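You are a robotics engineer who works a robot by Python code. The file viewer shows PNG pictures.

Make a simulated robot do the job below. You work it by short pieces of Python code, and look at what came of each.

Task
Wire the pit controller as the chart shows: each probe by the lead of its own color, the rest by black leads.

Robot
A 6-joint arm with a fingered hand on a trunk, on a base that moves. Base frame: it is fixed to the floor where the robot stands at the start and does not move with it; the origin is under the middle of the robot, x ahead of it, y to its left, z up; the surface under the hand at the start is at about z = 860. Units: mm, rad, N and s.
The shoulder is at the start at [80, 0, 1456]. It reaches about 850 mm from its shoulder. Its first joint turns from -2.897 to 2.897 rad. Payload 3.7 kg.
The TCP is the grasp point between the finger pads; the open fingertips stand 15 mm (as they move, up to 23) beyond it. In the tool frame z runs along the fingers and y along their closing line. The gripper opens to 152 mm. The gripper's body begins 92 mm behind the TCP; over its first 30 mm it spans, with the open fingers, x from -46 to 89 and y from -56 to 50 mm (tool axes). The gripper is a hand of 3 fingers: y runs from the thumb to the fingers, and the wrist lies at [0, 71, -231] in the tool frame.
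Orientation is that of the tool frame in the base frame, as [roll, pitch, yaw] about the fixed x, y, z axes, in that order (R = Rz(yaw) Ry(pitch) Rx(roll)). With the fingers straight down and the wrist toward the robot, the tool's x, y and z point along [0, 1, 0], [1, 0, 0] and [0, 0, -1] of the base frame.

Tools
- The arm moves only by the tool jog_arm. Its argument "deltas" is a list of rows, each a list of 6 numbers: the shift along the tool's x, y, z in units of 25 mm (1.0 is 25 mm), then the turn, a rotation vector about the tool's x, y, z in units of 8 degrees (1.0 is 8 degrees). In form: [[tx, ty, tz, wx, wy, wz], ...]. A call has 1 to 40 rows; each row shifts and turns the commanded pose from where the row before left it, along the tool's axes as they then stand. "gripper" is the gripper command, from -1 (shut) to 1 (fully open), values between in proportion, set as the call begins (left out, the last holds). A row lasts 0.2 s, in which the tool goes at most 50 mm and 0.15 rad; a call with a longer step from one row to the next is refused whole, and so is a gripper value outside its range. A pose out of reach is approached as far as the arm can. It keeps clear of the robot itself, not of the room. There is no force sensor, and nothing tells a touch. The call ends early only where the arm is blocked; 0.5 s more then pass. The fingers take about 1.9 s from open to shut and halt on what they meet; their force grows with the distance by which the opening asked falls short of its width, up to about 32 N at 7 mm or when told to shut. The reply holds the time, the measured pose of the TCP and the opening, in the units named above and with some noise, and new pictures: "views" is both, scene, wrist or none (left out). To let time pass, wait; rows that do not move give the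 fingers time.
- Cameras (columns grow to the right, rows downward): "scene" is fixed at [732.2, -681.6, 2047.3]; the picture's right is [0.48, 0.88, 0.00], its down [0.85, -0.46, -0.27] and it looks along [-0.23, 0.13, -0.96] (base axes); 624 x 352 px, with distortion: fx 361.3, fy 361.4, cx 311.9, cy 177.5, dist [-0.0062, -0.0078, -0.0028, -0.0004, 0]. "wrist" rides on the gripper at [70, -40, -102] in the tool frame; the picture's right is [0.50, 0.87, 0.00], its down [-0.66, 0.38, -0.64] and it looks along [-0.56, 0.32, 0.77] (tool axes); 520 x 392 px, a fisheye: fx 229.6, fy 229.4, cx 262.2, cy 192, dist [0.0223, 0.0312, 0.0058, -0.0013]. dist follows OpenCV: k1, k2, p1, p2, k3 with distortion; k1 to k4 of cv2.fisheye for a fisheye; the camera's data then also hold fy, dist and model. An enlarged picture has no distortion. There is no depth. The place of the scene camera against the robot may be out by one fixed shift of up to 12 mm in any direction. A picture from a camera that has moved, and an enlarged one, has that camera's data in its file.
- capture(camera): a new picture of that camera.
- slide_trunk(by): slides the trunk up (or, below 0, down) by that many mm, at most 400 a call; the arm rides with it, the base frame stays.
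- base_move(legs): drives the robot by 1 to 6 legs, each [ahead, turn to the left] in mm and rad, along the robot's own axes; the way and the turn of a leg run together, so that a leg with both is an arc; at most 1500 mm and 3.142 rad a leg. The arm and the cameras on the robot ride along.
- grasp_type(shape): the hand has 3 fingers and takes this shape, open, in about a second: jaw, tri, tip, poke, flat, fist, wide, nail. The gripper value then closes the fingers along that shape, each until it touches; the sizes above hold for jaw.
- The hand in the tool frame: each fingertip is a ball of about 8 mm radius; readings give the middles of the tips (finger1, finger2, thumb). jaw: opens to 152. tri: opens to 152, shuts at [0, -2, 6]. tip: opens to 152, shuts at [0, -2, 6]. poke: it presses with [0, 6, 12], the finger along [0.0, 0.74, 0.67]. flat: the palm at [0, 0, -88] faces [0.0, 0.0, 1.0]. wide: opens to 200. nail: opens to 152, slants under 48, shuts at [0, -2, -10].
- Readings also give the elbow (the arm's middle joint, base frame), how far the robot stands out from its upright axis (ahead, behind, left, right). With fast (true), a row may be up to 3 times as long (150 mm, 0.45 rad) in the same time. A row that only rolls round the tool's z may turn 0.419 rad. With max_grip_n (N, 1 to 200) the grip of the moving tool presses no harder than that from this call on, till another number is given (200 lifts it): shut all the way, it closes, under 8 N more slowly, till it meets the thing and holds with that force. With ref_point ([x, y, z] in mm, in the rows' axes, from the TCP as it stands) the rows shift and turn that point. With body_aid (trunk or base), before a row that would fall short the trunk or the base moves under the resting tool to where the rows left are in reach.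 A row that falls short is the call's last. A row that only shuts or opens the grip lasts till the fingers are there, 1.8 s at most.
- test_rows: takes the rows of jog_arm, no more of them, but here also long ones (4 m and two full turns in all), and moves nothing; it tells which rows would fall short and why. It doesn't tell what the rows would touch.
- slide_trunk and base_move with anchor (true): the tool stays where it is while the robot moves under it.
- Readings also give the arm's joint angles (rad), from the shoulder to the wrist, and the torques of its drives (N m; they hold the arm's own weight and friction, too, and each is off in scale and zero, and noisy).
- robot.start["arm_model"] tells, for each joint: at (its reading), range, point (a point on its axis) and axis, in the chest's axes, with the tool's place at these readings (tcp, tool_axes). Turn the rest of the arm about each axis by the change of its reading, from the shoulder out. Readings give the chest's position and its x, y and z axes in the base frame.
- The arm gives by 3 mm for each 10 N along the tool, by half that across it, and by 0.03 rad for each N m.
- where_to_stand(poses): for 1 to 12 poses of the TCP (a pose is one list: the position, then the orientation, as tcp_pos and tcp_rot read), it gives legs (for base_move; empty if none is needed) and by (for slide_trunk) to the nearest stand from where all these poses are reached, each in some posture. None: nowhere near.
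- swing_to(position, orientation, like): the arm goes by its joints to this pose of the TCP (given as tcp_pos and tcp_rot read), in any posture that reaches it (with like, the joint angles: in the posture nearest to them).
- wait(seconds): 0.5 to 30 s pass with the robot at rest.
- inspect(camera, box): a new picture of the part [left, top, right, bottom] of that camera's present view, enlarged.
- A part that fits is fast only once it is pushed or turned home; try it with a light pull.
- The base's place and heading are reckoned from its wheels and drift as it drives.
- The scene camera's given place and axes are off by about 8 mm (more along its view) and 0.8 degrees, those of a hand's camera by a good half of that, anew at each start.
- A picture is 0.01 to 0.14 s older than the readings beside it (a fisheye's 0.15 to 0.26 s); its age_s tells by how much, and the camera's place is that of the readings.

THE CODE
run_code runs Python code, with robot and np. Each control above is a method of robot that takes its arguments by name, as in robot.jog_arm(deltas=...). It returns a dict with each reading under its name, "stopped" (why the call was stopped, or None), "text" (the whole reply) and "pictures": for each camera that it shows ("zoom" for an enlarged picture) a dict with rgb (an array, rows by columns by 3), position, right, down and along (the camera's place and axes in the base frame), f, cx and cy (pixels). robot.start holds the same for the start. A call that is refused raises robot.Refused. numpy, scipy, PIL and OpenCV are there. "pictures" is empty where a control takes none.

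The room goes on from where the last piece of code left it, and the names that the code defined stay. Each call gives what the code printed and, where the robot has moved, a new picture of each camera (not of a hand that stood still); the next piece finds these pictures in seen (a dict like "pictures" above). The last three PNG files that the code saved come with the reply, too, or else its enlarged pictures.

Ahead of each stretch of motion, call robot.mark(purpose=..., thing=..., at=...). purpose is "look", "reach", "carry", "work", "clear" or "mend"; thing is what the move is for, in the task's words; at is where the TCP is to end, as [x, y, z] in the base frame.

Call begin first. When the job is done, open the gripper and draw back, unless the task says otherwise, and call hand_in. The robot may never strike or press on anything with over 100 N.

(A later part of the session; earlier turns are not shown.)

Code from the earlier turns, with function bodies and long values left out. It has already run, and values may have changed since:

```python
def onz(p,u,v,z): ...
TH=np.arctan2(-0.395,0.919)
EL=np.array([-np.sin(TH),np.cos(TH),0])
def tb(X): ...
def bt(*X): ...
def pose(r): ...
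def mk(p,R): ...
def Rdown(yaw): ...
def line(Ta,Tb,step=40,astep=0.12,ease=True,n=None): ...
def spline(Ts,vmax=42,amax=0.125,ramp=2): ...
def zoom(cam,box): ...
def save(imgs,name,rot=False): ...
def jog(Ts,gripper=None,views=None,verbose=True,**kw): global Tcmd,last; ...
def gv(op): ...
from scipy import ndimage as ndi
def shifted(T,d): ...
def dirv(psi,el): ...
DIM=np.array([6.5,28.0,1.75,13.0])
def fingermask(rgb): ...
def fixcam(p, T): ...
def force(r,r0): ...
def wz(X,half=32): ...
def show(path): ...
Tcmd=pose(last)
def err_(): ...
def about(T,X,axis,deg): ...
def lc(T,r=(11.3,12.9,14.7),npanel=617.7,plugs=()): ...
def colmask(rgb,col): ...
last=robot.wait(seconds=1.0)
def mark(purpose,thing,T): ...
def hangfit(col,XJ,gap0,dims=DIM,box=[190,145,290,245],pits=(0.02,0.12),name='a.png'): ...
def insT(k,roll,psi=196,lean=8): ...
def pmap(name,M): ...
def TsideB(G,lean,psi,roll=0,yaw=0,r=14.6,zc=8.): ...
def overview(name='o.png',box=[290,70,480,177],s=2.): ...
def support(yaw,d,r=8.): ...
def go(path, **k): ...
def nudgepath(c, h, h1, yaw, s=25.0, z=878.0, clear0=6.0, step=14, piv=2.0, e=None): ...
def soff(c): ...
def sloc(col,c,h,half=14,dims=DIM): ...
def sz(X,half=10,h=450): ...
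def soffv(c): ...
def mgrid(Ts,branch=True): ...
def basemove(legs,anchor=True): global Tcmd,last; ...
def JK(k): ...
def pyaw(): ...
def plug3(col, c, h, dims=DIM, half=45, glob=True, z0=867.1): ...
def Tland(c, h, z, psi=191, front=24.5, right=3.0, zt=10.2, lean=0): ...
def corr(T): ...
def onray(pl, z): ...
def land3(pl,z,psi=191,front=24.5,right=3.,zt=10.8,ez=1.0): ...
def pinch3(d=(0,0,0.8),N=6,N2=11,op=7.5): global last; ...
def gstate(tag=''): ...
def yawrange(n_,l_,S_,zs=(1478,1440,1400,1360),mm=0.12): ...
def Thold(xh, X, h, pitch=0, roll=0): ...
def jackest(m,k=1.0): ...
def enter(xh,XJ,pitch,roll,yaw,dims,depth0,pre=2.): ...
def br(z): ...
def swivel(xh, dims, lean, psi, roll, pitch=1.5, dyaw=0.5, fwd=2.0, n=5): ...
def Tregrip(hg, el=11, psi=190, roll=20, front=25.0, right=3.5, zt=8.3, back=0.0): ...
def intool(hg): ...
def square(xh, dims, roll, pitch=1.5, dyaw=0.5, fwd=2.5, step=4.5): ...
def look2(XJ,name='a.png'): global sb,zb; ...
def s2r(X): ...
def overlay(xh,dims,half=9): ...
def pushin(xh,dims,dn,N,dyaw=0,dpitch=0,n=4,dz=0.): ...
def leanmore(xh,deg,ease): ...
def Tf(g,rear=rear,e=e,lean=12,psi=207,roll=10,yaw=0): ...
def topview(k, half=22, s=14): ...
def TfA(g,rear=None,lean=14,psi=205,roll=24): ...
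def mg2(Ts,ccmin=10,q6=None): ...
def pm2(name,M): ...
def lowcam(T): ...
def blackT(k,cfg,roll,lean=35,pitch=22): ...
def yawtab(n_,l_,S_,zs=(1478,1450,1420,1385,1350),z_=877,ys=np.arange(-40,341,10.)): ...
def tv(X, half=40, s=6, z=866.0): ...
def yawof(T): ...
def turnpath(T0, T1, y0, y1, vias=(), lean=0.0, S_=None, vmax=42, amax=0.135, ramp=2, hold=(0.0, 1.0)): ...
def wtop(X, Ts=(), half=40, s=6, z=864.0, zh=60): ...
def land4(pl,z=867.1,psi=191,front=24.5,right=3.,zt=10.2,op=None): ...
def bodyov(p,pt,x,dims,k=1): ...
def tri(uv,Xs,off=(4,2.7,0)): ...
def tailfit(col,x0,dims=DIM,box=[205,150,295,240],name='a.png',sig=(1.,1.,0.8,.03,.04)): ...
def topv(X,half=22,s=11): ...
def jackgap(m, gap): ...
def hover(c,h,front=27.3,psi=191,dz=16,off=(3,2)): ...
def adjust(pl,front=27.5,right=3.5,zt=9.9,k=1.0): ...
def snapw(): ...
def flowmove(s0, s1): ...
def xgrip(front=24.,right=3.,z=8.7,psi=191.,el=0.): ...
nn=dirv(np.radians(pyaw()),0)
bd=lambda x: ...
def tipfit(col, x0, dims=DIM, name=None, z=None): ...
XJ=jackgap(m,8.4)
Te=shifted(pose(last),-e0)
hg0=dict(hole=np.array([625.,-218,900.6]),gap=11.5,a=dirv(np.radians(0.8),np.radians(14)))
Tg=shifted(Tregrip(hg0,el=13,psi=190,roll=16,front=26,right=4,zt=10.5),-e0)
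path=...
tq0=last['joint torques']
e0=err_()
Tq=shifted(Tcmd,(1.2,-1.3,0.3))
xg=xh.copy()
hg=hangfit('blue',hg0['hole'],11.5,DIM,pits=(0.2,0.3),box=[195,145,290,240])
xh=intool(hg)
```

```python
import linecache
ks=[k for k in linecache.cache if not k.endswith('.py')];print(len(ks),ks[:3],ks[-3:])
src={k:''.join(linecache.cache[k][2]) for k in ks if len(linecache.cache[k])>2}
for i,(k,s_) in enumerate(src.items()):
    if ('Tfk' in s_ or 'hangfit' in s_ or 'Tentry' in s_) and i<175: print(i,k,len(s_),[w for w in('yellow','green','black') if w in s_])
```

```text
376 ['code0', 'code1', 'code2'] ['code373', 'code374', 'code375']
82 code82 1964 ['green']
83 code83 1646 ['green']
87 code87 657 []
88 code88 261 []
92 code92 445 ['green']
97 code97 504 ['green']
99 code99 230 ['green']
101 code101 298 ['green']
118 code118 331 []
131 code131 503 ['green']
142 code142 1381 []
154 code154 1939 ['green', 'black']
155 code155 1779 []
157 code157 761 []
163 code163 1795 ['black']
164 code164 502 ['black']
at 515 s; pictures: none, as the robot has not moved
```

```python
for i in list(range(79,104)):
    s_=src['code%d'%i];s_='\n'.join(l for l in s_.split('\n') if not l.startswith('    ') and not l.startswith('def '))
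    print('#---',i);print(s_[:900])
```

```text
#--- 79
robot.mark(purpose='clear',thing='yellow lead, first plug',at=[float(x) for x in bt(XJ+[-50,4,25])])
Tb1=shifted(T0_,(8,0,1))
r=jog(line(Tcmd,Tb1,n=3))
Tb2=Tfork(XJ+[-28,0,0],0,5,10,psi=195,dz=6)
r=jog([Tcmd]+line(Tcmd,Tb2,n=3),gripper=gv(34));print(r['fingertips'])
p,T=view([170,150,290,270]);Tr=pose(last)
x,xj,im2=injack(p,Tr,'yellow',XJ,x0=(-1,0,0,0,0))
ps=zoom('scene',[370,75,500,175])
save([p]+im2[:1]+[ps],'a.png')
#--- 80
V['s3']=zoomat('scene',(450,270,865),25);V['w3']=zoom('wrist',[440,170,520,270])
save([V['s3'],V['w3']],'a.png')
V['s4']=zoom('scene',[280,60,500,190]);save([V['s4']],'b.png')
#--- 81
CAMp0=np.array([69.3,-39.7,-102.6])
c,h,im=locate('green',(463,63),91);save([im],'fit.png')
Th=Tpk(c,h,895);Tm=mk(bt(520,22,945),Rgrip(35,191))
path=spline([Tcmd,shifted(Tcmd,(-6,0,22)),Tm,Th],vmax=30,amax=0.14);show(path)
#--- 82
XA=np.array([-24,-8.9,10.5,np.radians(187.5),0.]);XB=mirror(XA);print(XB[:3],np.degrees(XB[3]))
JW={k:v+[-1.5,-1,1.2] for k,v in JM.items()}
Th=Tpk(c,h,895,109);Tg=Tpk(c,h,873,109)
reach=spline([Tcmd,shifted(Tcmd,(-6,0,22)),shifted(Th,(35,-25,38)),Th],vmax=30,amax=0.14)
carry=spline([Tg,shifted(Tg,(0,2,26)),Tc(425,200,925,97,112),Tc(400,335,928,97,112),Tc(440,200,935,50,112,4),Tc(500,20,925,5,112,8),Tentry(XB,JW['green'],10)],vmax=36,amax=0.14)
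print(len(reach),len(carry));scan(reach+[Tg]+carry+[Tentry(XB,JW['green'],-4),Tpush(JW['green'],-8,psi=90,pitch=9)])
#--- 83
NS=np.arange(60,350,30);LS=np.arange(40,-341,-30);ZS=np.arange(1478,1260,-12.)
G=np.array([[n,l,z] for n in NS for l in LS for z in ZS],float)
print('columns l:',LS)
pm([(k+' B',fm(insT(k,'B'))) for k in('Abox','Pbox','red','green','P','j2','j5','j6','white')])
pm([(k+' A',fm(insT(k,'A'))) for k in('Abox','Pbox','red','green','P','j2','j5','j6','white')])
LP=dict(greenL=((461,68),90),b2L=((529,219),90),b1L=((494,-244),90),blueL=((555,-85),92),orL=((555,-153),70),whiteL=((744,155),90),redL=((799,136),95),b3L=((781,-58),90))
pm([(k+' A',fm(pkT(*v,'A'),(-3,1.5))) for k,v in LP.items()])
RP=dict(park1=((440,-285),-80),park2=((480,-180),-85),b2R=((529,-331),-90),zone=((540,-480),-82),blueR=((560,-642),-90),orR=((555,-701),-85),whiteR=((747,-395),-90),backR=((770,-300),-75))
pm([(k+' A',fm(pkT(*v,'A'))) for k,v in RP.items()])
#--- 84
for S_ in((73,32),(110,-40),(140,-70),(170,-100)):
#--- 85
pb=cal(V['b3']);pts=[(188,0),(177,60),(191,130),(241,170),(296,155),(356,95),(414,0)]
for z in(200,280,340):
p9=cal(V['b9']);print('leg foot',[tb(onz(p9,519-(u-524),519-v,0)) for u,v in((860,325),(822,338))],'right',[tb(onz(cal(V['b8']),519-u,519-v,0)) for u,v in((192,340),(212,377),(240,362))])
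print('leg edges',[[tb(onz(p9,519-(u-524),519-v,z)).round().tolist() for z in(100,300,500)] for u,v in((880,233),(880,298),(560,198),(540,310))])
#--- 86
Ti=Tc(497,40,948,48,191)
path=spline([Tcmd,shifted(Tcmd,(-8,0,24)),Ti],vmax=30,amax=0.14);show(path)
for S_,hd in(((73,32),23),((66,-45),-34),((124,-84),-34)):
m,cc,cp,cw,q,j=pathok([Tpk(c,h,895),Tpk(c,h,873)],[124,-84,1454],-34);print(m,q)
robot.mark(purpose='reach',thing='green lead, left plug',at=[float(x) for x in Tpk(c,h,874)[:3,3]])
jog(path)
r=robot.base_move(legs=[[0,-1.0],[70,0]],anchor=True);last=r;print(r['text']);print(shoulder(),tb(r['tcp_pos']))
#--- 87
import inspect as _insp
for nm in ['pose','jog','spline','line','rows_of','Tpk','Tentry','Tpush','Tfork','locate','inhand','measure','injack','view','zoomat','fixcam','toolpose','toolcam','cal','pathok','show','scan','fitplug','fitring','colmask','regionfit','force','Tc','Rgrip','Rins','shifted','save','zoom','wz','sfit','aik','shoulder','mirror','Tat','fingermask','rs','vok','bestins','tri','onz','onn','proj','ray']:
print(last['text'])

#--- 88
for nm in ['pose','jog','spline','line','rows_of','Tpk','Tentry','Tpush','Tfork','locate','inhand','measure','injack','view','zoomat']:

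#--- 89
for nm in ['fixcam','toolpose','toolcam','cal','pathok','show','scan','fitplug','fitring','colmask','regionfit']:

#--- 90
ps=robot.capture(camera='scene')['pictures']['scene'];pw=robot.capture(camera='wrist')['pictures']['wrist']
Image.fromarray(cv2.resize(ps['rgb'],None,fx=2,fy=2,interpolation=cv2.INTER_CUBIC)).save('s.png')
Image.fromarray(cv2.resize(pw['rgb'],None,fx=2,fy=2,interpolation=cv2.INTER_CUBIC)).save('w.png')
print(_insp.getsource(Tpick));print(tb(pose(last)[:3,3]),tb(Tcmd[:3,3]));print(JW);print(shoulder())
print(_insp.getsource(outline));print(_insp.getsource(bodypoly))
#--- 91
T=pose(last);ims=[]
for k in('green','red'):
p=wz([461,50,867],36);pc=fixcam(p,T);ims.append(rs(p['rgb']));print(p['rgb'].shape)
save(ims,'a.png');pg=pc
#--- 92
OFF=np.array([1.0,10.5,0])
print(tb(onz(pg,230,312,867.1)),tb(onz(pg,240,240,866)))
Tcmd=pose(last)
rear=tb(onz(pg,230,312,867.1));c=rear[:2]+[0.3,14];h=89
path=spline([Tcmd,Tpk(c,h,915),Tpk(c,h,895)]);show(path)
# the rest of this lead's motion, for a check
XJ=JW['green']+OFF
xa=np.array(XA,float);print(xa)
for hd_ in (89,60,30,0,-20):
show([Tentry(xa,XJ,10)]);show([Tpush(XJ,10)])
#--- 93
robot.mark(purpose='reach',thing='green lead, left plug',at=[float(v) for v in Tpk(c,h,873)[:3,3]])
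r=jog(path,gripper=gv(36),max_grip_n=5)
c,h,im=locate('green',c,h);save([im],'a.png')
#--- 94
r=land(c,h)
r=pinch()
p,T=view();xh,im=inhand(p,pose(last) if False else T,XA,'green');save([p['rgb'],rs(im,520)],'a.png');print(last['fingertips'])
#--- 95
print(_insp.getsource(tealmask));print(_insp.getsource(edges))
hsv=cv2.cvtColor(p['rgb'],cv2.COLOR_RGB2HSV)
for (u,v) in [(380,170),(410,130),(310,240),(300,60),(430,270),(490,130),(270,250),(200,100),(440,70),(345,205),(350,190)]: print((u,v),p['rgb'][v,u],hsv[v,u]*[2,1,1])
save([p['rgb'],np.repeat((colmask(p['rgb'],'green')*255)[...,None],3,2),np.repeat((fingermask(p['rgb'])*255)[...,None],3,2)],'a.png');_=robot.capture(camera='scene')
#--- 96
_colmask0=colmask
p,T=view([195,135,305,245]);xh,im=inhand(p,T,XA,'green');xh2,im2=inhand(p,T,XA,'green',glob=False,rngs=(9,5,3,2.5))
save([p['rgb'],rs(im,520),rs(im2,520)],'a.png')
#--- 97
xg=xh.copy()
way=[Tcmd,Tc(440,110,922,91,191),Tc(350,250,930,98,191),Tc(255,355,930,98,191)]
path=spline(way,vmax=36);print(show(path))
XJ=JW['green']+OFF
way2=[path[-1],Tc(350,290,975,62,191),Tc(470,150,975,25,191,pitch=4),shifted(Tentry(xg,XJ,45),(0,8,22)),Tentry(xg,XJ,14)]
path2=spline(way2,vmax=38);print(show(path2))
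robot.mark(purpose='carry',thing='green lead, left plug',at=[float(v) for v in Tentry(xg,XJ,-3)[:3,3]])
r=jog(path)
z=zoom('scene',[230,70,520,190]);save([rs(z['rgb'],520)],'a.png')
#--- 98
z1=zoom('scene',[380,85,450,125]);z2=zoom('scene',[445,98,498,128]);save([rs(z1['rgb'],400),rs(z2['rgb'],400)],'a.png')
g=spx(347,125);print(g);_=sloc('green',g,-78)
#--- 99
XJ=JW['green']+OFF
way2=[Tcmd,Tc(350,290,975,62,191),Tc(470,150,975,25,191,pitch=4),shifted(Tentry(xg,XJ,45),(0,8,22)),Tentry(xg,XJ,12)]
path2=spline(way2,vmax=38);assert show(path2)
r=jog(path2)
m=measure('green',xg,XJ,glob=True)
#--- 100
BOX={'A':[175,150,285,260],'B':[241,150,351,260]}
m=measure('green',m['x'],XJ)
#--- 101
r=toward(m,3.5)
m2=measure('green',m['x'],m['xj'])
#--- 102
robot.mark(purpose='work',thing='green plug into the green probe',at=[float(v) for v in shifted(Tcmd,(6,0,0))[:3,3]])
T0=Tcmd.copy();r=jog([shifted(T0,d) for d in((1.2,-0.7,0.7),(3.5,-0.7,0.9),(6.3,-0.7,1.0))])
m3=measure('green',m2['x'],[619,-28.25,902.8])
#--- 103
XJ=np.array([617.3,-27.3,901.8])
print('pins',tb(Tpush(XJ,11,dz=-12)[:3,3]))
jog([Tcmd.copy()],gripper=gv(28))
path=spline([Tcmd,Tpush(XJ,7,psi=200,dz=-5),Tpush(XJ,11,dz=-12)],vmax=10,amax=0.12,ramp=1);show(path)
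r=jog(path)
p=zoom('wrist',[190,135,320,265]);T=pose(last);x,xj,ims=injack(p,T,'green',XJ,x0=(-9,0,-2,0,0.2));save([p['rgb']]+ims[:1],'a.png');print(last['fingertips'])
at 515 s; pictures: none, as the robot has not moved
```

```python
for i in list(range(122,136)):
    s_=src['code%d'%i];s_='\n'.join(l for l in s_.split('\n') if not l.startswith('    ') and not l.startswith('def '))
    print('#---',i);print(s_[:900])
```

```text
#--- 122
r=land(c,h,190,off=2)
r=pinch()
xg=held('green',np.array(XA)+[-1.5,0,0.5,0,0])
#--- 123
z6=zoom('scene',[395,110,448,140]);z5=zoom('wrist',[205,130,335,260]);save([z5['rgb'],rs(z6['rgb'],520)],'a.png')
print(tb(onz(z6,300,250,867)))
#--- 124
robot.mark(purpose='mend',thing='green lead, left plug',at=[float(v) for v in Tpk(c,h,873)[:3,3]])
T0=Tcmd.copy();r=jog([shifted(T0,(0,0,-5)),shifted(T0,(0,0,-9))],gripper=gv(36))
c,h,im=locate('green',c,h);pw=robot.capture(camera='wrist')['pictures']['wrist'];z5=zoom('wrist',[200,80,380,260]);save([im,rs(z5['rgb'])],'a.png')
#--- 125
print(last['fingertips'])
c1_,h1_,im1=sloc('green',c+[6,5],36)
c,h,im=locate('green',c+[7,5],36,half=50,glob=False);save([im,rs(im1)],'a.png')
z5c=fixcam(z5,pose(last))
print(cablepts(z5c,'green',c,h))
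for psi,off in((191,1),(188,2)):
#--- 126
SOFF=(0,22)
robot.mark(purpose='reach',thing='green lead, left plug',at=[float(v) for v in Tpk(c,h,873)[:3,3]])
r=land(c,h,191,off=1,fwd=11)
print(last['fingertips'])
if last['tcp_pos'][2]<874.8:
#--- 127
p=zoom('wrist',[205,135,305,235]);T=pose(last);pc=fixcam(p,T)
bd=lambda x:(bt(x[0],x[1],x[3])+bt(dirv(x[2],0))*14,bt(dirv(x[2],0)),DIM)
x,im,st=fitplug(pc,bd,[c[0],c[1],np.radians(h),867.1],np.array([5,5,.1,8]),rngs=(9,5,3,2.5),skip=(),mask=ndi.binary_dilation(fingermask(p['rgb'])&~colmask(p['rgb'],'green'),iterations=3))
print(x,np.degrees(x[2]),st);save([p['rgb'],rs(im,520)],'a.png')
print(last['joint torques'],last['joint angles'],last['chest position'],last['chest axes'])
q=np.array(last['joint angles']);print('fk',tb((chest(last)@fk(q))[:3,3]))
c_,h_,_=locate('green',c,h,glob=False)
#--- 128
tq0=list(last['joint torques']);r=jog([shifted(Tcmd,(0,0,-2))]);print(last['fingertips'],last['joint torques'],force(last,tq0))
#--- 129
pinch(lifts=None)
p=zoom('wrist',[195,135,305,245]);save([p['rgb']],'b.png')
xg=held('green',np.array(XA)+[-1,0,0,0,0])
#--- 130
T0=Tcmd.copy();r=jog([shifted(T0,(0,0,d)) for d in(0,3,8,16,24)])
xg=held('green',xg+[0,0,1,0,0])
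#--- 131
XJ=np.array([617.3,-27.3,901.8]);RO,PI=15,5
for d in(3,6,8): print(d,clear(Tentry(xg,XJ,-d,PI,RO),r=[11.3,12.9,14.7],npanel=617.3,plugs=[12.7]))
Te=Tentry(xg,XJ,11,PI,RO)
way=[Tcmd,Tc(500,70,940,22,191,2,5),shifted(Tentry(xg,XJ,24,PI,RO),(0,5,45)),shifted(Tentry(xg,XJ,18,PI,RO),(0,0,12)),Te]
path=spline(way,vmax=30);assert show(path);print(min(clear(T,13)[0] for T in path))
robot.mark(purpose='carry',thing='green lead, left plug',at=[float(v) for v in Te[:3,3]])
r=jog(path)
m=measure('green',xg,XJ)
#--- 132
TH60=np.linspace(0,2*np.pi,60,endpoint=False);U60=np.outer(np.cos(TH60),EL)+np.outer(np.sin(TH60),EZ);T60=np.outer(-np.sin(TH60),EL)+np.outer(np.cos(TH60),EZ)
# calibrate the collar on pictures that show a whole ring
for k in('A','P'):
pc=cal(V['pr']);xj,im,st=fitring2(pc,JW['red']+OFF);print(ringcal(pc,xj));save([p['rgb'],rs(im,520)],'a.png')
#--- 133
ZG=11.4
for i in range(3): m=measure('green',xg,[616,-29,901.6])
#--- 134
PI=4
r=toward(m,2.5,pitch=PI,roll=RO)
m2=measure('green',m['x'],m['xj'])
#--- 135
robot.mark(purpose='work',thing='green plug into the green probe',at=[float(v) for v in shifted(Tcmd,(9,0,0))[:3,3]])
tq0=list(last['joint torques']);Tb=pose(last)
T0=Tcmd.copy();r=jog([shifted(T0,d) for d in((1.5,-0.8,1.0),(3.6,-0.8,1.1),(5.6,-0.8,1.2))])
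xq=peek('green',m2['x'])
at 515 s; pictures: none, as the robot has not moved
```

```python
for i in list(range(136,150))+list(range(104,110)):
    s_=src['code%d'%i];s_='\n'.join(l for l in s_.split('\n') if not l.startswith('    ') and not l.startswith('def '))
    print('#---',i);print(s_[:1000])
```

```text
#--- 136
T0=Tcmd.copy();r=jog([shifted(T0,d) for d in((2,0,0.2),(4,0,0.4))]);xq=peek('green',xq)
#--- 137
m3=depth('green',xq,[616.5,-29,901.5])
#--- 138
print(clear(pose(last),r=[11,12,14.7],npanel=618.9))
T0=Tcmd.copy();r=jog([shifted(T0,d) for d in((1.5,0.3,0),(3,0.6,0))]);print(force(last,tq0),last['fingertips']);m3=depth('green',m3['x'],[617.5,-28,900])
#--- 139
rr=robot.capture(camera='wrist');print([k for k in rr.keys()]);print(rr['text'][:600])
rr=robot.test_rows(deltas=[[0,0,0,0,0,0]]);print(rr.keys(),rr['text'][:400])
P_=[];
for i in range(12):
P_=np.array(P_);print(P_.mean(0),P_.std(0),tb(pose(last)[:3,3]))
#--- 140
T0=Tcmd.copy();r=jog([shifted(T0,d) for d in((1.2,0.3,0.2),(2.5,0.6,0.4))]);print(force(last,tq0),last['fingertips']);m3=depth('green',m3['x'],[617.5,-28,900])
#--- 141
print(_insp.getsource(fk));print(_insp.getsource(chest));print(robot.start['arm_model'])
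#--- 142
_am=robot.start['arm_model'];_AX=np.array(_am['axis']);_PT=np.array(_am['point']);_Q0=np.array(_am['at']);_TT=np.eye(4);_TT[:3,:3]=np.array(_am['tool_axes']).T;_TT[:3,3]=_am['tcp']
print(tb((chest(last)@fk(np.array(last['joint angles'])))[:3,3]),force(last,tq0),np.array(last['joint torques'])-tq0)
import types
used=set()
for k,v in list(globals().items()):
print(sorted(n for n in used if n in globals() and not callable(globals()[n]) and not isinstance(globals()[n],types.ModuleType)))
#--- 143
a_=m2['p']['rgb'].astype(float);b_=m3['p']['rgb'].astype(float)
ov=np.stack([a_[...,1],b_[...,1],b_[...,1]],-1);ov=np.clip(ov*2,0,255)
z1=zoom('wrist',[200,200,330,330]);z2=zoom('scene',[365,135,418,175])
save([ov.astype(np.uint8),np.clip(z1['rgb']*1.6,0,255).astype(np.uint8)],'a.png');save([rs(z2['rgb'],520)],'b.png');z1c=fixcam(z1,pose(last))
#--- 144
Tq=Tcmd.copy();piv=m3['hole']+[6.5,0,0]
r=jog([shifted(about(Tq,piv,-EL,d),(-1,0,0)) for d in(2.5,5)]);print(force(last,tq0),last['fingertips']);m3=depth('green',m3['x'],[617.5,-28,900])
#--- 145
Tq=Tcmd.copy();piv=m3['hole']+[3.6,0,0]
r=jog([shifted(about(Tq,piv,-EL,d),(dn,0,0)) for d,dn in((1.5,-0.8),(3,-1.8))]);print(force(last,tq0),last['fingertips']);m3=depth('green',m3['x'],[617.8,-26.5,900.4]);print(clear(pose(last),r=[10.5,10.8,14.7],npanel=617.8))
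#--- 146
XJ=np.array([617.6,-26.8,900.5])
Tq=shifted(Tcmd,(-1.5,0,0));jog([Tcmd.copy(),Tq],gripper=gv(19))
p=zoom('wrist',BOX['A']);x,xj,ims=injack(p,pose(last),'green',XJ,x0=(-7.5,0,-1,0,0.15));save([p['rgb']]+ims[:1],'a.png');print(last['fingertips'])
#--- 147
Tp=Tpush(XJ,9.5,psi=206,dz=-3.5,roll=5)
path=spline([Tcmd,shifted(about(Tcmd,XJ,EN,-4),(-7,0,0)),Tp],vmax=10,amax=0.12,ramp=1);assert show(path);print([clear(T,24,npanel=617.6,plugs=[12.7]).tolist() for T in path])
r=jog(path,gripper=gv(24))
p=zoom('wrist',[180,135,310,265]);x,xj,ims=injack(p,pose(last),'green',XJ,x0=(-6,0,-0.5,0,0.07));save([p['rgb']]+ims,'a.png');print(last['fingertips'])
#--- 148
XJ=np.array([616.8,-26.8,901.0]);cor=np.array([0.5,-1.5,-0.6])
Tp=shifted(Tpush(XJ,9.5,psi=210,dz=-6.5,roll=3),cor)
jog([Tp],verbose=False)
jog([Tp.copy()],gripper=-1,max_grip_n=12);print(last['fingertips'])
tq0=list(last['joint torques'])
r=jog([shifted(Tpush(XJ,g,psi=210,dz=dz,roll=3),cor) for g,dz in((8.5,-5),(7,-3.5),(5,-3))]);print(force(last,tq0),last['fingertips'])
p=zoom('wrist',[180,135,310,265]);x,xj,ims=injack(p,pose(last),'green',XJ,x0=(-7,0,-0.5,0,0.03),glob=False);save([p['rgb']]+ims[:1],'a.png')
#--- 149
print(pairmid()-XJ)
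for i in range(3):
p=zoom('wrist',[180,135,310,265]);save([p['rgb']],'a.png')
#--- 104
import time;print(time.strftime('%H:%M',time.gmtime()))
z1=zoom('wrist',[130,20,330,220]);z2=zoom('scene',[325,105,445,175]);save([z1['rgb'],rs(z2['rgb'],520)],'a.png')
pw=fixcam(robot.capture(camera='wrist')['pictures']['wrist'],pose(last))
for nm,(u,v) in dict(gfront=(199,115),grear=(244,125),bfront=(259,106),brear=(232,68),ofront=(152,30)).items(): print(nm,tb(onz(pw,u,v,867.1)))
print(HS)
#--- 105
pt0=toolcam(fixcam(W0,np.eye(4)),np.eye(4))
for nm,(u,v) in {'DIP13':(175+248*110/520,150+119*110/520),'PIP13':(155,196),'DIP26':(190+92*130/520,135+140*130/520),'PIP26':(141,191),'DIP35':(404/2,338/2),'PIP35':(271/2,377/2)}.items():
# box edge from the pictures
pw=fixcam(robot.capture(camera='wrist')['pictures']['wrist'],pose(last))
z=zoom('wrist',[140,190,340,390]);save([z['rgb'],m3['p']['rgb']],'a.png');zc=fixcam(z,pose(last))
print(V if len(str(V))<600 else 'V long')
#--- 106
z1=zoom('wrist',[270,80,520,330]);z2=zoom('scene',[355,90,480,160]);save([z1['rgb'],rs(z2['rgb'],520)],'a.png')
c1=fixcam(z1,pose(last));print(z2['rgb'].shape)
z3=zoom('wrist',[225,95,325,195]);c3=fixcam(z3,pose(last));save([z3['rgb']],'b.png')
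#--- 107
for uv in((160,175),(280,225),(400,280),(235,172)): print(uv,[np.round(tb(onz(c3,*uv,z))[:2],1).tolist() for z in(863,867,871)])
FA=np.radians([30,150,270])
print('entry check',clear(m3['T'],r=[12.7,12.5,15.2],npanel=617.3,plugs=[12.7]),clear(shifted(m3['T'],(-4.7,-3,-1.1)),28,npanel=617.3))
P=np.array([549,-33.]);hc=-48
path=spline([Tcmd,Tc(556,-30,906,hc,228,pitch=3),Tc(P[0],P[1],900,hc,180)],vmax=20);show(path);print([clear(T,24)[0] for T in path])
Tl=Tc(P[0],P[1],873.5,hc,180);show([Tl]);print(clear(Tl,20));scan([Tl])
#--- 108
P=np.array([546,-31.]);hc=-51
path=spline([Tcmd,Tc(555,-29,902,hc,230,pitch=3),Tc(549,-30,899,hc,200),Tc(P[0],P[1],889,hc,186)],vmax=20);assert show(path)
robot.mark(purpose='mend',thing='green lead, fallen left plug',at=[float(v) for v in bt(P[0],P[1],873.5)])
r=jog(path,gripper=gv(22),max_grip_n=5)
z4=zoom('wrist',[190,110,340,260]);c4=fixcam(z4,pose(last));save([z4['rgb']],'a.png');print(last['fingertips'])
#--- 109
o=np.array(c3['position']);nn=np.cross(ray(c3,160,175),ray(c3,400,280))
for uv in((160,283),(200,240),(240,197),(290,160),(330,131),(370,105),(420,72)):
print('yellow',tb(onz(c4,380,130,866)),tb(onz(c4,350,75,866)),'black',tb(onz(c4,230,115,863)),tb(onz(c4,60,150,863)))
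P_,R_=fingers(pose(last),21);print(P_[[0,24,48]])
at 515 s; pictures: none, as the robot has not moved
```

```python
for i in list(range(68,79))+list(range(162,176)):
    s_=src['code%d'%i];s_='\n'.join(l for l in s_.split('\n') if not l.startswith('    ') and not l.startswith('def '))
    print('#---',i);print(s_[:620])
print([i for i in range(len(src)) if 'nail' in src.get('code%d'%i,'')])
```

```text
5)) for q in((1140,362),(1570,323),(1118,378),(1592,340))])
print('plug',[tb(onz(ps,*cv_(*q),900)) for q in((1262,255),(1308,245),(1285,345),(1333,338))])
save([im],'fit.png');_=robot.capture(camera='scene')
#--- 74
robot.mark(purpose='mend',thing='yellow lead into the yellow probe',at=[float(x) for x in bt(XJ+[-52,0,3])])
XJ=np.array([614.5,2.0,901.3])
Tq=Tpush(XJ,13.5);print(tb(Tq[:3,3]),tb(Tcmd[:3,3]))
Tb1=shifted(Tcmd,(-14,0.5,-1.5))
path=[line(Tcmd,Tb1,n=2)[0],Tb1]+line(Tb1,Tq,n=3);show(path)
r=jog(path);r=jog([Tcmd],gripper=-1,max_grip_n=20);r=robot.wait(seconds=0.5);last=r;print(r['fingertips'],r['opening'],r['joint torques'],tb(r['tcp_pos']));tq0=r['joint torques']
p,T=view([170,135,290,255]);Tr=pose(last)
V['q4']=zoomat('scene',(585,-5,900),22)
save([p,cv2.resize(V['q4']['rgb'],None,fx=1.5,fy=1.5,interpolation=cv2.I
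#--- 75
ps=zoomat('scene',(598,-10,900),12);print(ps['f'])
pw=zoom('wrist',[215,180,275,240]);pc=fixcam(pw,Tr)
pr=zoom('wrist',[205,215,265,275]);xr,imr,st=fitring(fixcam(pr,Tr),XJ+[0,40,0],R_=RING,rngs=(25,14,7,3),mask=ndi.binary_dilation(fingermask(pr['rgb']),iterations=4));print('red jack',xr,st)
XJn=xr-[0,40,0];pts=[]
for pit in(0,-8):
save([cv2.resize(ps['rgb'],None,fx=2,fy=2,interpolation=cv2.INTER_CUBIC)[:,400:900],draw(pw,pts,[(255,0,255),(0,255,255)],box=(0,0,520,520),k=2)[150:850,100:900]],'a.png')
#--- 76
robot.mark(purpose='work',thing='yellow lead into the yellow probe',at=[float(x) for x in shifted(Tcmd,(15,0,-2))[:3,3]])
T0_=Tcmd.copy();ims=[];n0=tb(last['tcp_pos'])[0]
for d in(4,9,14,19,24):
save(ims,'a.png')
#--- 77
robot.mark(purpose='mend',thing='yellow lead into the yellow probe',at=[float(x) for x in bt(XJ+[-52,0,6])])
Tm_=pose(last)
Tb2=Tfork(XJ+[-37,0,0],0,10,6,psi=195,dz=2)
r=jog([shifted(Tcmd,(-8,0,0)),shifted(Tcmd,(-16,0,0)),shifted(Tcmd,(-21,0,0))]);print(force(r,tq0))
r=jog(line(Tcmd,Tb2,n=3),gripper=gv(34));r=robot.wait(seconds=0.5);last=r;print(r['fingertips'])
p,T=view([170,150,290,270]);Tr=pose(last)
x,xj,im2=injack(p,Tr,'yellow',XJ,x0=(-8,0,0,0,0))
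ps=zoomat('scene',(598,-10,900),14)
save([p]+im2+[ps['rgb'][:,190:440]],'a.png')
#--- 78
XJ=xj.copy()
Tq=Tpush(XJ,10,dl=-0.7,dz=-3.5)
r=jog(line(Tcmd,Tq,n=3));r=jog([Tcmd],gripper=-1,max_grip_n=12);print(r['fingertips'],r['opening'],r['joint torques'],tb(r['tcp_pos']));tq0=r['joint torques']
robot.mark(purpose='work',thing='yellow lead into the yellow probe',at=[float(x) for x in shifted(Tcmd,(16,0,1))[:3,3]])
T0_=Tcmd.copy();ims=[];n0=tb(last['tcp_pos'])[0];cor=np.array([0,0.4,1.5])
for d in(8,16,22,27,32):
save(ims,'a.png')
#--- 162
p=zoom('wrist',[215,160,275,220]);T=pose(last);pt=toolcam(fixcam(p,T),T);fm=ndi.binary_dilation(fingermask(p['rgb'])&~colmask(p['rgb'],'black'),iterations=3);ims=[p['rgb']]
for zg,el in((11.5,0.05),(13,0.2),(14,0.3)):
save(ims[:1]+ims[2:],'a.png');z2=zoom('scene',[440,120,493,150]);save([z2['rgb']],'b.png')
#--- 163
xj,imj=ringat('Abox',half=30,span=14);save([imj],'b.png')
xg=np.array([-28.1,-9.2,15.7,np.radians(184),np.radians(6.7)])
way=[Tcmd,Tc(478,262,935,95,191),Tc(345,335,940,102,191),Tc(220,385,940,105,191)];path=spline(way,vmax=34);assert show(path)
robot.mark(purpose='carry',thing='black ALARM lead, left plug',at=[float(v) for v in Tentry(xg,xj,0,dims=BD)[:3,3]])
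r=jog(path);print(last['fingertips'])
p=zoom('wrist',[215,160,275,220]);z=zoom('scene',[300,60,510,180]);save([p['rgb'],rs(z['rgb'],520)],'a.png')
#--- 164
XJ=np.array([612,229,901.5]);RO,PI,YW=16,6,3
for pi_,yw in((4,0),(6,3),(8,5)): print(pi_,yw,lc(Tentry(xg,XJ,-5.5,pi_,RO,BD,yaw=yw),r=rnow(),npanel=XJ[0]))
Te=Tentry(xg,XJ,13,PI,RO,BD,yaw=YW)
way=[Tcmd,Tc(335,330,985,72,191),Tc(470,255,975,32,191,5,6),shifted(Te,(-22,4,22)),Te]
path=spline(way,vmax=38);assert show(path);print(min(clear(T,13,npanel=612)[0] for T in path))
r=jog(path);ZG=13.4
m=measure('black',xg,XJ,dims=BD)
#--- 165
z=zoom('scene',[325,70,520,180]);save([rs(z['rgb'],600)],'a.png');z=zoom('wrist',[360,0,520,160]);z2=zoom('scene',[430,90,500,130]);save([z['rgb'],rs(z2['rgb'],520)],'b.png')
#--- 166
a_=sloc('black',spx(377,135),-72,dims=BD);gR=sloc('green',spx(342,122),-5)
zs_=zoom('scene',[385,100,475,151]);zw=zoom('wrist',[380,0,520,140]);zwc=fixcam(zw,pose(last));save([a_[2],gR[2]],'b.png');save([rs(zs_['rgb'],520),zw['rgb']],'a.png')
print(zs_['rgb'].shape,shoulder())
#--- 167
k_=624/927
for uv in((700,132),(760,110),(800,103)): print('black',tb(onz(zs_,uv[0]*k_,uv[1]*k_,870))[:2]+SOFF+np.array([-7,1]))
for uv in((280,0),(345,130),(372,200),(370,260)): print('wrist black',[np.round(tb(onz(zwc,*uv,z))[:2]).tolist() for z in(864,870,876)])
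print('edge',tb(onz(zwc,250,360,TZ)),tb(onz(zwc,480,180,TZ)))
P=np.array([424,272.]);path=spline([Tcmd,shifted(Tcmd,(-30,3,18)),Tc(460,260,925,70,180),Tc(P[0],P[1],902,92,180)]);assert show(path)
robot.mark(purpose='mend',thing='black ALARM lead, fallen plug',at=[float(v) for v in bt(P[0],P[1],878)])
r=jog(path,gripper=gv(30),max_grip_n=7)
z4=zoom('wri
#--- 168
pts=np.array([tb(onz(c4,*uv,869)) for uv in((392,5),(355,80),(330,140),(305,190),(270,245))]);print(pts)
print('yellow',[np.round(tb(onz(c4,*uv,865))[:2],1).tolist() for uv in((300,165),(270,205),(240,260))])
P=(pts[2]*0.6+pts[3]*0.4)[:2];d=pts[3]-pts[1];hc=np.degrees(np.arctan2(d[1],d[0]));print(P,hc)
Tl=Tc(P[0]+0.5,P[1]-1,875.3,min(hc,100),180);path=line(Tcmd,shifted(Tl,(0,0,13)),step=15)+[shifted(Tl,(0,0,4)),Tl];assert show(path)
r=jog(path)
jog([Tcmd.copy()]*3,gripper=-1,max_grip_n=7);last=robot.wait(seconds=0.5);print(last['opening'],last['fingertips'])
z5=zoom('wrist',[200,110,330,240]);save([z5['rgb']],'a.
#--- 169
way=[Tcmd,Tc(416,250,905,100,180),Tc(418,238,965,98,180),Tc(422,212,1025,95,180),Tc(426,180,1080,92,180)]
path=spline(way,vmax=16);assert show(path)
robot.mark(purpose='mend',thing='black and yellow plugs in the gap',at=[float(v) for v in way[-1][:3,3]])
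r=jog(path)
z=zoom('scene',[340,60,520,170]);save([rs(z['rgb'],600)],'a.png');pw=robot.capture(camera='wrist')['pictures']['wrist'];save([rs(pw['rgb'],700)],'b.png')
#--- 170
way=[Tcmd,Tc(432,178,1112,92,180),Tc(440,160,1125,92,180)]
path=spline(way,vmax=12);assert show(path)
r=jog(path);last=robot.wait(seconds=1.0)
z=zoom('scene',[340,50,520,170]);save([rs(z['rgb'],600)],'a.png');zw=zoom('wrist',[150,60,330,240]);save([zw['rgb']],'b.png');zwc=fixcam(zw,pose(last))
#--- 171
way=[Tcmd,Tc(405,138,1078,92,180),Tc(355,114,1005,90,180),Tc(310,96,935,88,180),Tc(288,88,884,88,180)]
path=spline(way,vmax=18);assert show(path)
r=jog(path)
z=zoom('scene',[330,50,510,170]);save([rs(z['rgb'],600)],'a.png')
#--- 172
Tq=shifted(Tcmd,(0,0,-6));robot.mark(purpose='clear',thing='black and yellow cables',at=[float(v) for v in shifted(Tq,(0,0,35))[:3,3]])
jog([Tq,Tq.copy()],gripper=gv(36),max_grip_n=3.5)
b2=sloc('black',spx(457,126),38,dims=BD);c,h=b2[0]+[-6,1],b2[1]
path=spline([Tcmd,shifted(Tcmd,(3,3,30)),Tc(390,175,925,60,185),Tpk(c,h,908,dims=BD),Tpk(c,h,893,dims=BD)]);assert show(path)
robot.mark(purpose='reach',thing='black ALARM lead, left plug',at=[float(v) for v in Tpk(c,h,875,dims=BD)[:3,3]])
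r=jog(path);ZG=11.4
c,h=hoverlook('black',c,h,BD,fwd=11.5,off=1)
#--- 173
r=land(c,h,dims=BD,z=874.5,fwd=11.5)
x,im=ontable('black',c,h,BD);save([im],'b.png')
#--- 174
pinch(lifts=None,N=3.5);print(last['fingertips'])
ZG=9.3;x1=held('black',np.array([-23,-8.5,9.3,np.radians(190),0]),dims=BD,name='b.png')
Tq=Tcmd.copy();r=jog([shifted(Tq,(0,0,d)) for d in(2,7,15,24)]);ZG=10.8
xg=held('black',x1,dims=BD)
#--- 175
ZG=10.2;xg=held('black',xg,dims=BD,glob=False)
XJ=np.array([611,228.5,900.5])
for pi_,yw,ro in((11,5,18),(13,6,18),(13,8,22),(15,8,22)): print(pi_,yw,ro,lc(Tentry(xg,XJ,-5.5,pi_,ro,BD,yaw=yw),r=rnow(),npanel=XJ[0]))
RO,PI,YW=20,13,7
Te=Tentry(xg,XJ,13,PI,RO,BD,yaw=YW)
way=[Tcmd,shifted(Te,(-45,5,14)),Te]
path=spline(way,vmax=25);assert show(path);print(min(clear(T,13,npanel=611)[0] for T in path))
robot.mark(purpose='carry',thing='black ALARM lead, left plug',at=[float(v) for v in Te[:3,3]])
r=jog(path)
m=measure('black',xg,XJ,dims=BD)
[46]
at 515 s; pictures: none, as the robot has not moved
```

```python
for i in (45,46,47,48): print('#---',i);print(src['code%d'%i][:1300])
print([i for i in range(len(src)) if 'grasp_type' in src.get('code%d'%i,'')])
save([tv((570,-205),60,4),wtop((590,-200),[],40,6,z=866,zh=70)],'a.png')
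```

```text
#--- 45
Tg0=Tcmd.copy()
r=jog([shifted(Tg0,(0,0,5)),shifted(Tg0,(0,0,5))],gripper=gv(32));print(r['fingertips'])
V['j1']=zoom('wrist',[190,110,340,260]);Tj=pose(last);save([V['j1']],'a.png')
#--- 46
r=jog([shifted(Tcmd,(2,4,10)),shifted(Tcmd,(4,8,20))])
r=robot.grasp_type(shape='nail');print(r['text']);last=r
r=jog([Tcmd],gripper=gv(30));print(r['fingertips'])
V['k']=robot.capture(camera='wrist')['pictures']['wrist'];V['k1']=zoom('wrist',[150,110,380,300]);Tk=pose(last);V['k2']=zoom('scene',[280,80,330,120]);save([V['k1'],V['k2']],'a.png')
#--- 47
r=jog([shifted(Tcmd,(0,0,8))])
r=robot.grasp_type(shape='flat');last=r;print(r['opening'],r['fingertips'],r['clock'])
r=jog([Tcmd],gripper=0.5);print(r['fingertips'])
V['l1']=zoom('wrist',[100,80,420,392]);save([V['l1']],'a.png')
#--- 48
r=jog([Tcmd],gripper=-1);print(r['fingertips'])
V['l2']=zoom('wrist',[200,120,380,300]);V['l3']=zoom('scene',[280,80,330,120])
r=jog([Tcmd],gripper=1);print(r['fingertips'])
V['l4']=zoom('wrist',[200,120,380,300]);save([V['l2'],V['l4'],V['l3']],'a.png')
[46, 47, 49]
at 515 s; pictures: a.png
```

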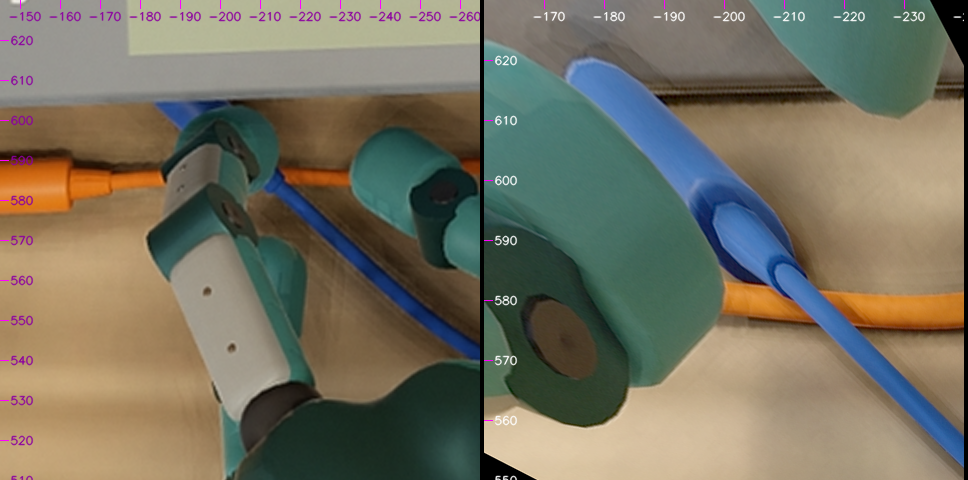

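```python
Th=shifted(mk(bt(550,-244,892),Rdown(TH+np.radians(226))),-err_()*[1,1,0.8])
mark('mend','blue lead, fallen plug',shifted(Th,(0,0,-16)))
path=spline([Tcmd,shifted(about(Tcmd,tb(Tcmd[:3,3]),EL,5),(-14,-6,3)),Th],vmax=20,amax=0.13,ramp=1);assert show(path);print(np.array([lc(shifted(T,err_()),r=(19,19,19),npanel=625) for T in path]).min(0))
jog(path,gripper=gv(22))
def cordpts(col,X,half=22,z=863.,zh=60):
    p=wz([X[0],X[1],z],zh);pc=fixcam(p,pose(last));M=colmask(p['rgb'],col)&~ndi.binary_dilation(fingermask(p['rgb'])&~colmask(p['rgb'],col),iterations=2)
    v,u=np.nonzero(M);Q=tb(onz(pc,u,v,z))[:,:2];Q=Q[np.linalg.norm(Q-np.array(X[:2]),axis=1)<half];c_=Q.mean(0);d=np.linalg.svd(Q-c_,full_matrices=False)[2][0]
    for i in range(3):
        k=np.abs((Q-c_)@[-d[1],d[0]])<4;c_=Q[k].mean(0);d=np.linalg.svd(Q[k]-c_,full_matrices=False)[2][0]
    P=c_+d*((np.array(X[:2])-c_)@d);hd_=np.degrees(np.arctan2(d[1],d[0]))%180;print('cord at',P.round(1),'dir %.0f'%hd_,k.sum());return P,hd_
P,hc=cordpts('blue',(552,-242))
Tl=mk(bt(np.r_[P+2.2*dirv(np.radians(hc+90),0)[:2],876]),Rdown(TH+np.radians(hc+180)))
save([wtop((565,-230),[(Tl,18.5),(Tl,10)],45,6,z=863,zh=80)],'a.png')
```

```text
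rows 8 margin 0.68 at 3 chart 92 probes 188 wall 302 jump 0.13 q end [-0.67, -0.02, -0.0, 1.69, -0.6, -1.3, -2.08]
[20.1 16.8]
stopped None | tcp(t) [ 549.  -245.8  891.8] err(t) [-1.6 -1.2 -4.1] roterr deg [ 0.7  0.4 -0.1] open 21.3 t 516.7
cord at [ 553.8 -243.4] dir 51 5396
at 517 s; pictures: scene, wrist, a.png
```

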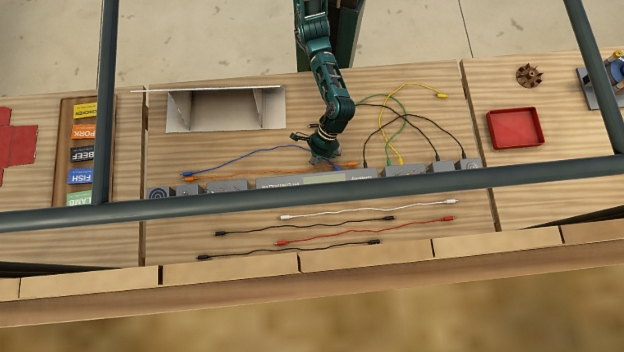

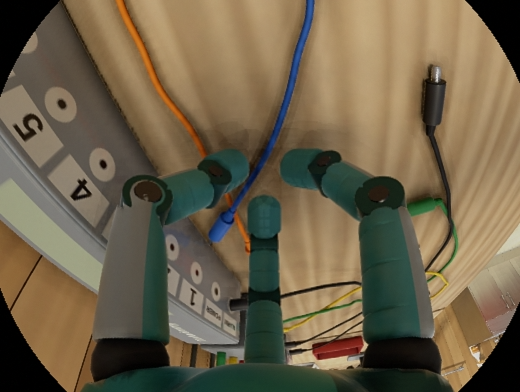

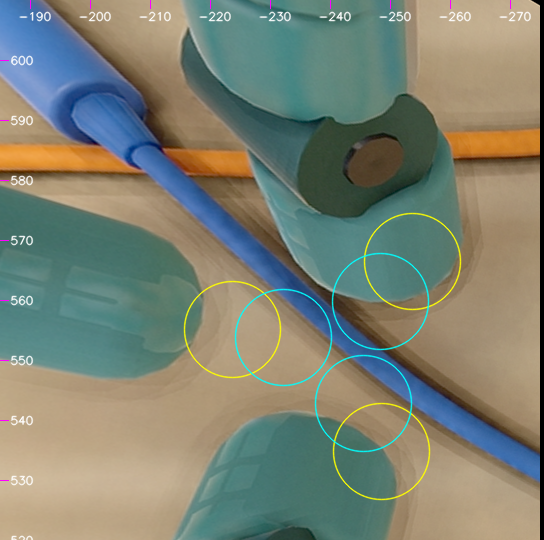

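```python
Tl=corr(shifted(Tl,(-0.5,-0.5,-1.6)));path=[shifted(Tl,(0,0,9)),shifted(Tl,(0,0,3)),Tl];assert show(path)
jog(path);jog([Tl.copy()],gripper=-1,max_grip_n=7);gstate()
d=-dirv(np.radians(48),0)
path=[shifted(Tl,(0,0,4)),shifted(Tl,d*1+[0,0,12]),shifted(Tl,d*5+[0,0,24]),shifted(Tl,d*16+[0,0,30]),shifted(Tl,d*30+[0,0,30])]
jog(path,gripper=-1);gstate()
save([tv((560,-225),60,4.3),br(zoom('wrist',[180,120,320,260]))],'a.png')
```

```text
rows 3 margin 0.78 at 0 chart 104 probes 183 wall 301 jump 0.02 q end [-0.67, -0.02, -0.0, 1.63, -0.6, -1.2, -2.1]
stopped None | tcp(t) [ 553.  -241.5  875.8] err(t) [-0.2 -0.1 -2.7] roterr deg [ 1.   0.2 -0.1] open 21.1 t 517.7
stopped None | tcp(t) [ 553.1 -241.4  875.9] err(t) [-0.1 -0.  -2.6] roterr deg [ 1.   0.2 -0.1] open 8.5 t 518.4
 open 8.5 tips [[10.4, 5.4, 6.6], [-11.5, 5.8, 6.5], [0.1, -11.5, 5.9]] d23 20.8 z 875.9 err -2.6
stopped None | tcp(t) [ 532.5 -263.7  904.2] err(t) [-0.6 -0.1 -4.3] roterr deg [ 1.   0.3 -0.1] open 0.0 t 520.1
 open 0.0 tips [[5.9, 3.5, 6.6], [-5.0, 2.4, 7.0], [0.1, -6.1, 6.8]] d23 9.9 z 904.2 err -4.3
at 521 s; pictures: scene, wrist, a.png
```

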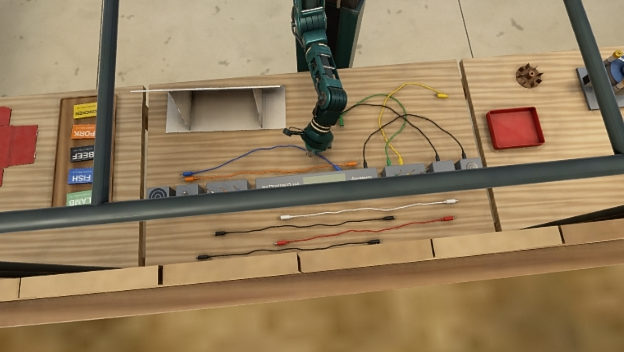

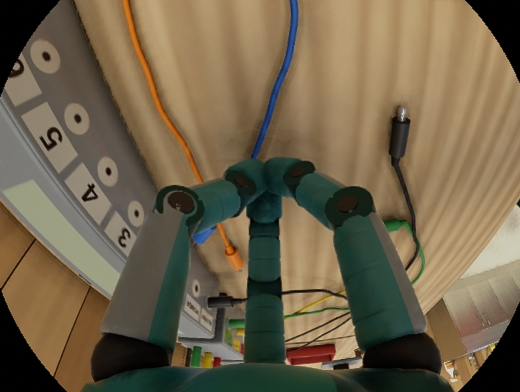

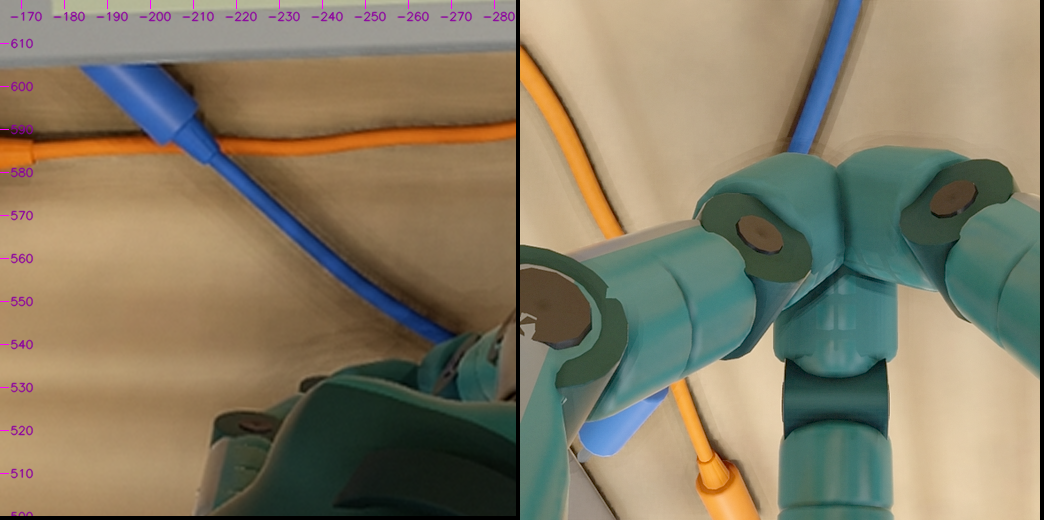

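```python
Tl=shifted(Tl,(1,-1,-0.8))
path=spline([Tcmd,shifted(Tl,(-3,-3,15)),shifted(Tl,(0,0,5)),Tl],vmax=14,ramp=1);assert show(path)
jog(path,gripper=gv(21));jog([Tl.copy()]*4,gripper=-1,max_grip_n=7);last=robot.wait(seconds=0.5);gstate()
path=[shifted(Tl,d*1+[0,0,4]),shifted(Tl,d*3+[0,0,10]),shifted(Tl,d*7+[0,0,19])]
jog(path,gripper=-1);gstate()
save([tv((560,-225),60,4.3),br(zoom('wrist',[180,120,320,260]))],'a.png')
```

```text
rows 5 margin 0.74 at 0 chart 97 probes 183 wall 300 jump 0.06 q end [-0.67, -0.02, -0.0, 1.62, -0.6, -1.2, -2.1]
stopped None | tcp(t) [ 555.9 -241.2  875.5] err(t) [ 1.7  1.2 -2.2] roterr deg [ 1.   0.2 -0.1] open 22.0 t 524.5
stopped None | tcp(t) [ 555.7 -240.8  878.4] err(t) [1.5 1.5 0.7] roterr deg [ 0.9  0.  -0.1] open 0.1 t 525.8
 open 0.1 tips [[5.3, 2.6, 8.2], [-6.0, 2.9, 7.7], [0.1, -4.5, 6.8]] d23 9.6 z 876.8 err -0.9
stopped None | tcp(t) [ 547.8 -248.1  892.4] err(t) [-1.7 -0.5 -4.3] roterr deg [ 0.9  0.3 -0.2] open 0.1 t 527.4
 open 0.1 tips [[5.0, 3.3, 7.3], [-5.2, 3.3, 7.3], [0.1, -4.5, 6.8]] d23 9.4 z 892.4 err -4.3
at 528 s; pictures: scene, wrist, a.png
```

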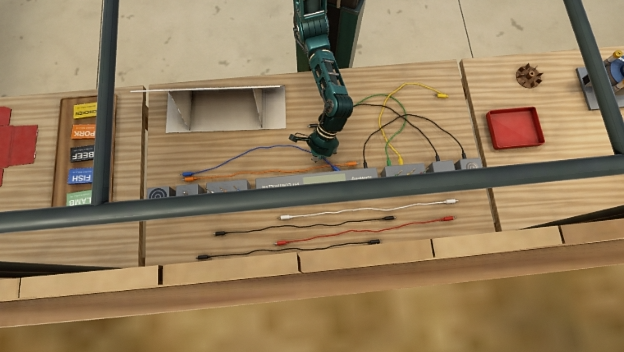

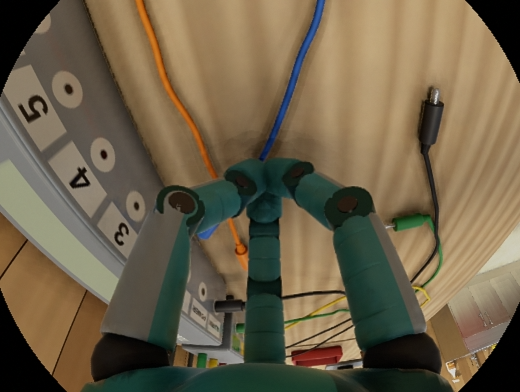

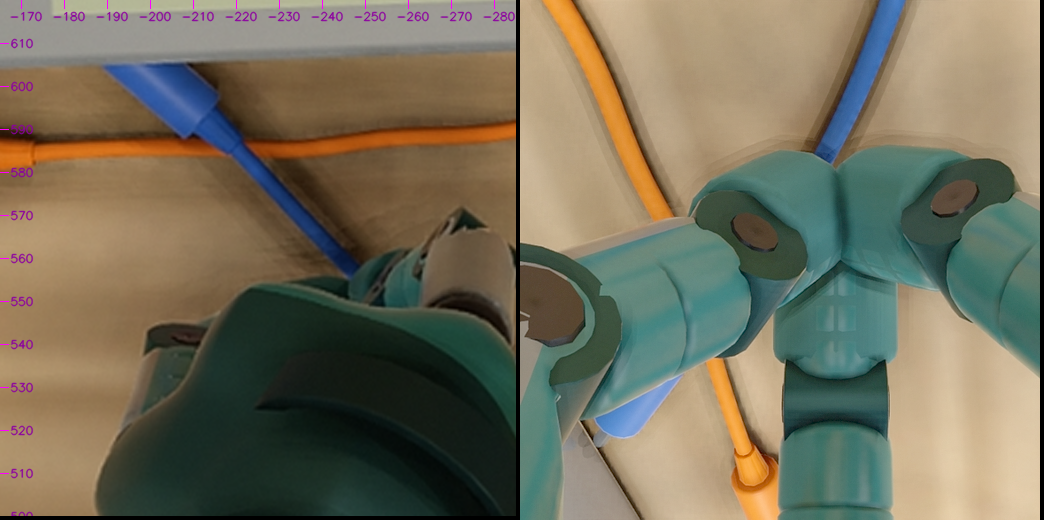

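```python
P,hc=cordpts('blue',(538,-268),half=18)
X0=np.array([551.5,-252.,876.6]);Tl=shifted(mk(bt(X0),Tcmd[:3,:3]),(1,0.3,2.8))
d=dirv(np.radians(-140),0);tq0=last['joint torques']
path=[shifted(Tl,(0,0,7)),shifted(Tl,(0,0,1)),shifted(Tl,(0,0,-0.8))]+[shifted(Tl,d*s_+[0,0,-1.0]) for s_ in(4,13,26,38,45)];assert show(path)
jog(path,gripper=-1);print(force(last,tq0))
save([tv((545,-230),70,4.3),br(zoom('wrist',[180,120,320,260]))],'a.png')
```

```text
cord at [ 539.2 -268.7] dir 61 5630
rows 8 margin 0.79 at 7 chart 83 probes 192 wall 301 jump 0.03 q end [-0.55, -0.15, -0.0, 1.75, -0.55, -1.13, -2.21]
stopped None | tcp(t) [ 522.7 -277.8  879.2] err(t) [4.6 2.8 0.8] roterr deg [ 1.2 -0.3 -0.1] open 0.1 t 532.6
[ -4.   -4.3 -10.7]
at 533 s; pictures: scene, wrist, a.png
```

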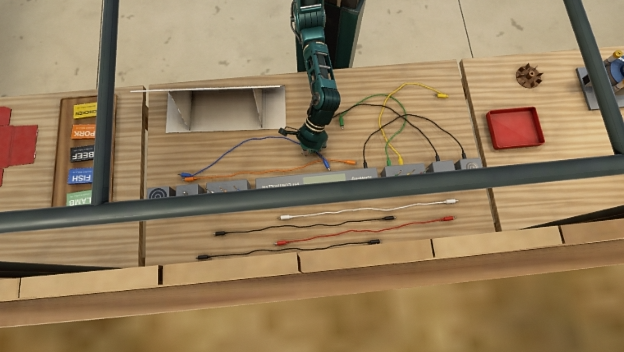

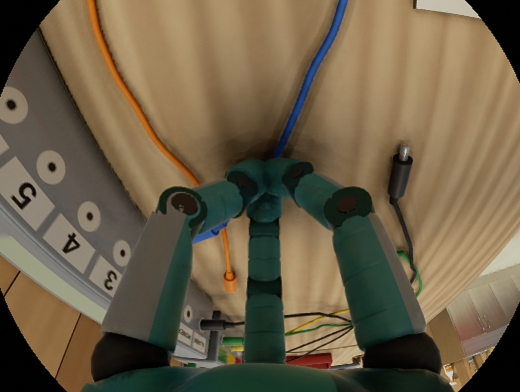

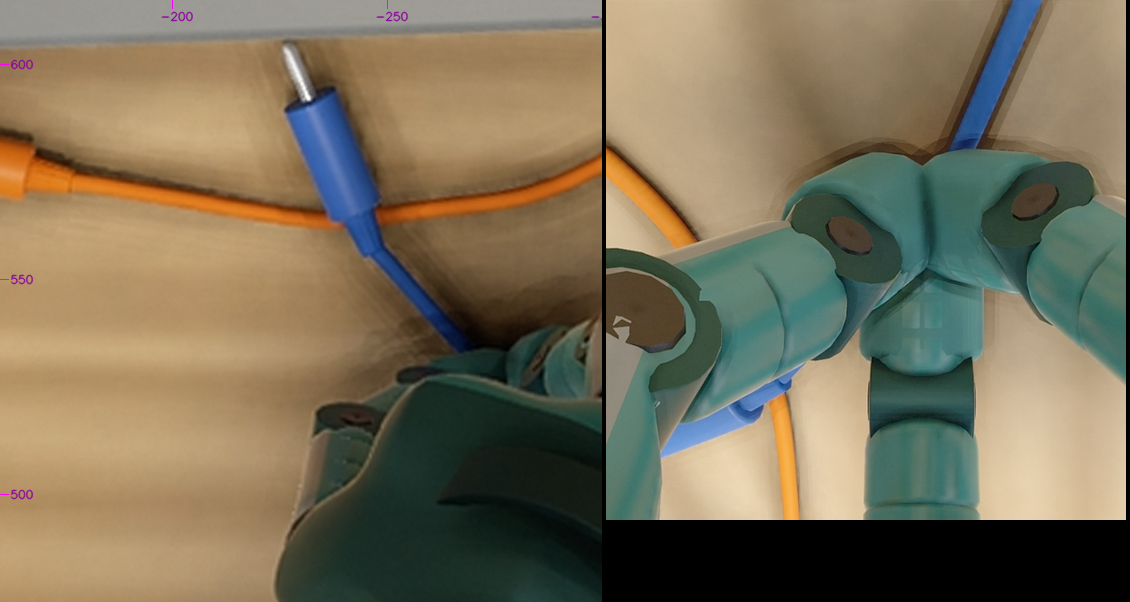

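```python
T0=Tcmd.copy();d=dirv(np.radians(-158),0)
path=[shifted(T0,d*s_+[0,0,z_]) for s_,z_ in((3,1.6),(13,1.9),(26,2.),(39,2.),(49,2.),(53,2.))];assert show(path)
jog(path,gripper=-1);print(force(last,tq0))
save([tv((520,-230),100,3.0),br(zoom('wrist',[150,120,320,290]))],'a.png')
```

```text
rows 6 margin 0.69 at 5 chart 53 probes 203 wall 339 jump 0.04 q end [-0.48, -0.29, -0.0, 1.88, -0.53, -1.09, -2.27]
stopped None | tcp(t) [ 471.4 -298.4  879.4] err(t) [ 2.6  2.1 -1. ] roterr deg [ 1.  -0.3 -0.2] open 0.1 t 537.0
[-4.6 -3.1 -6.8]
at 538 s; pictures: scene, wrist, a.png
```

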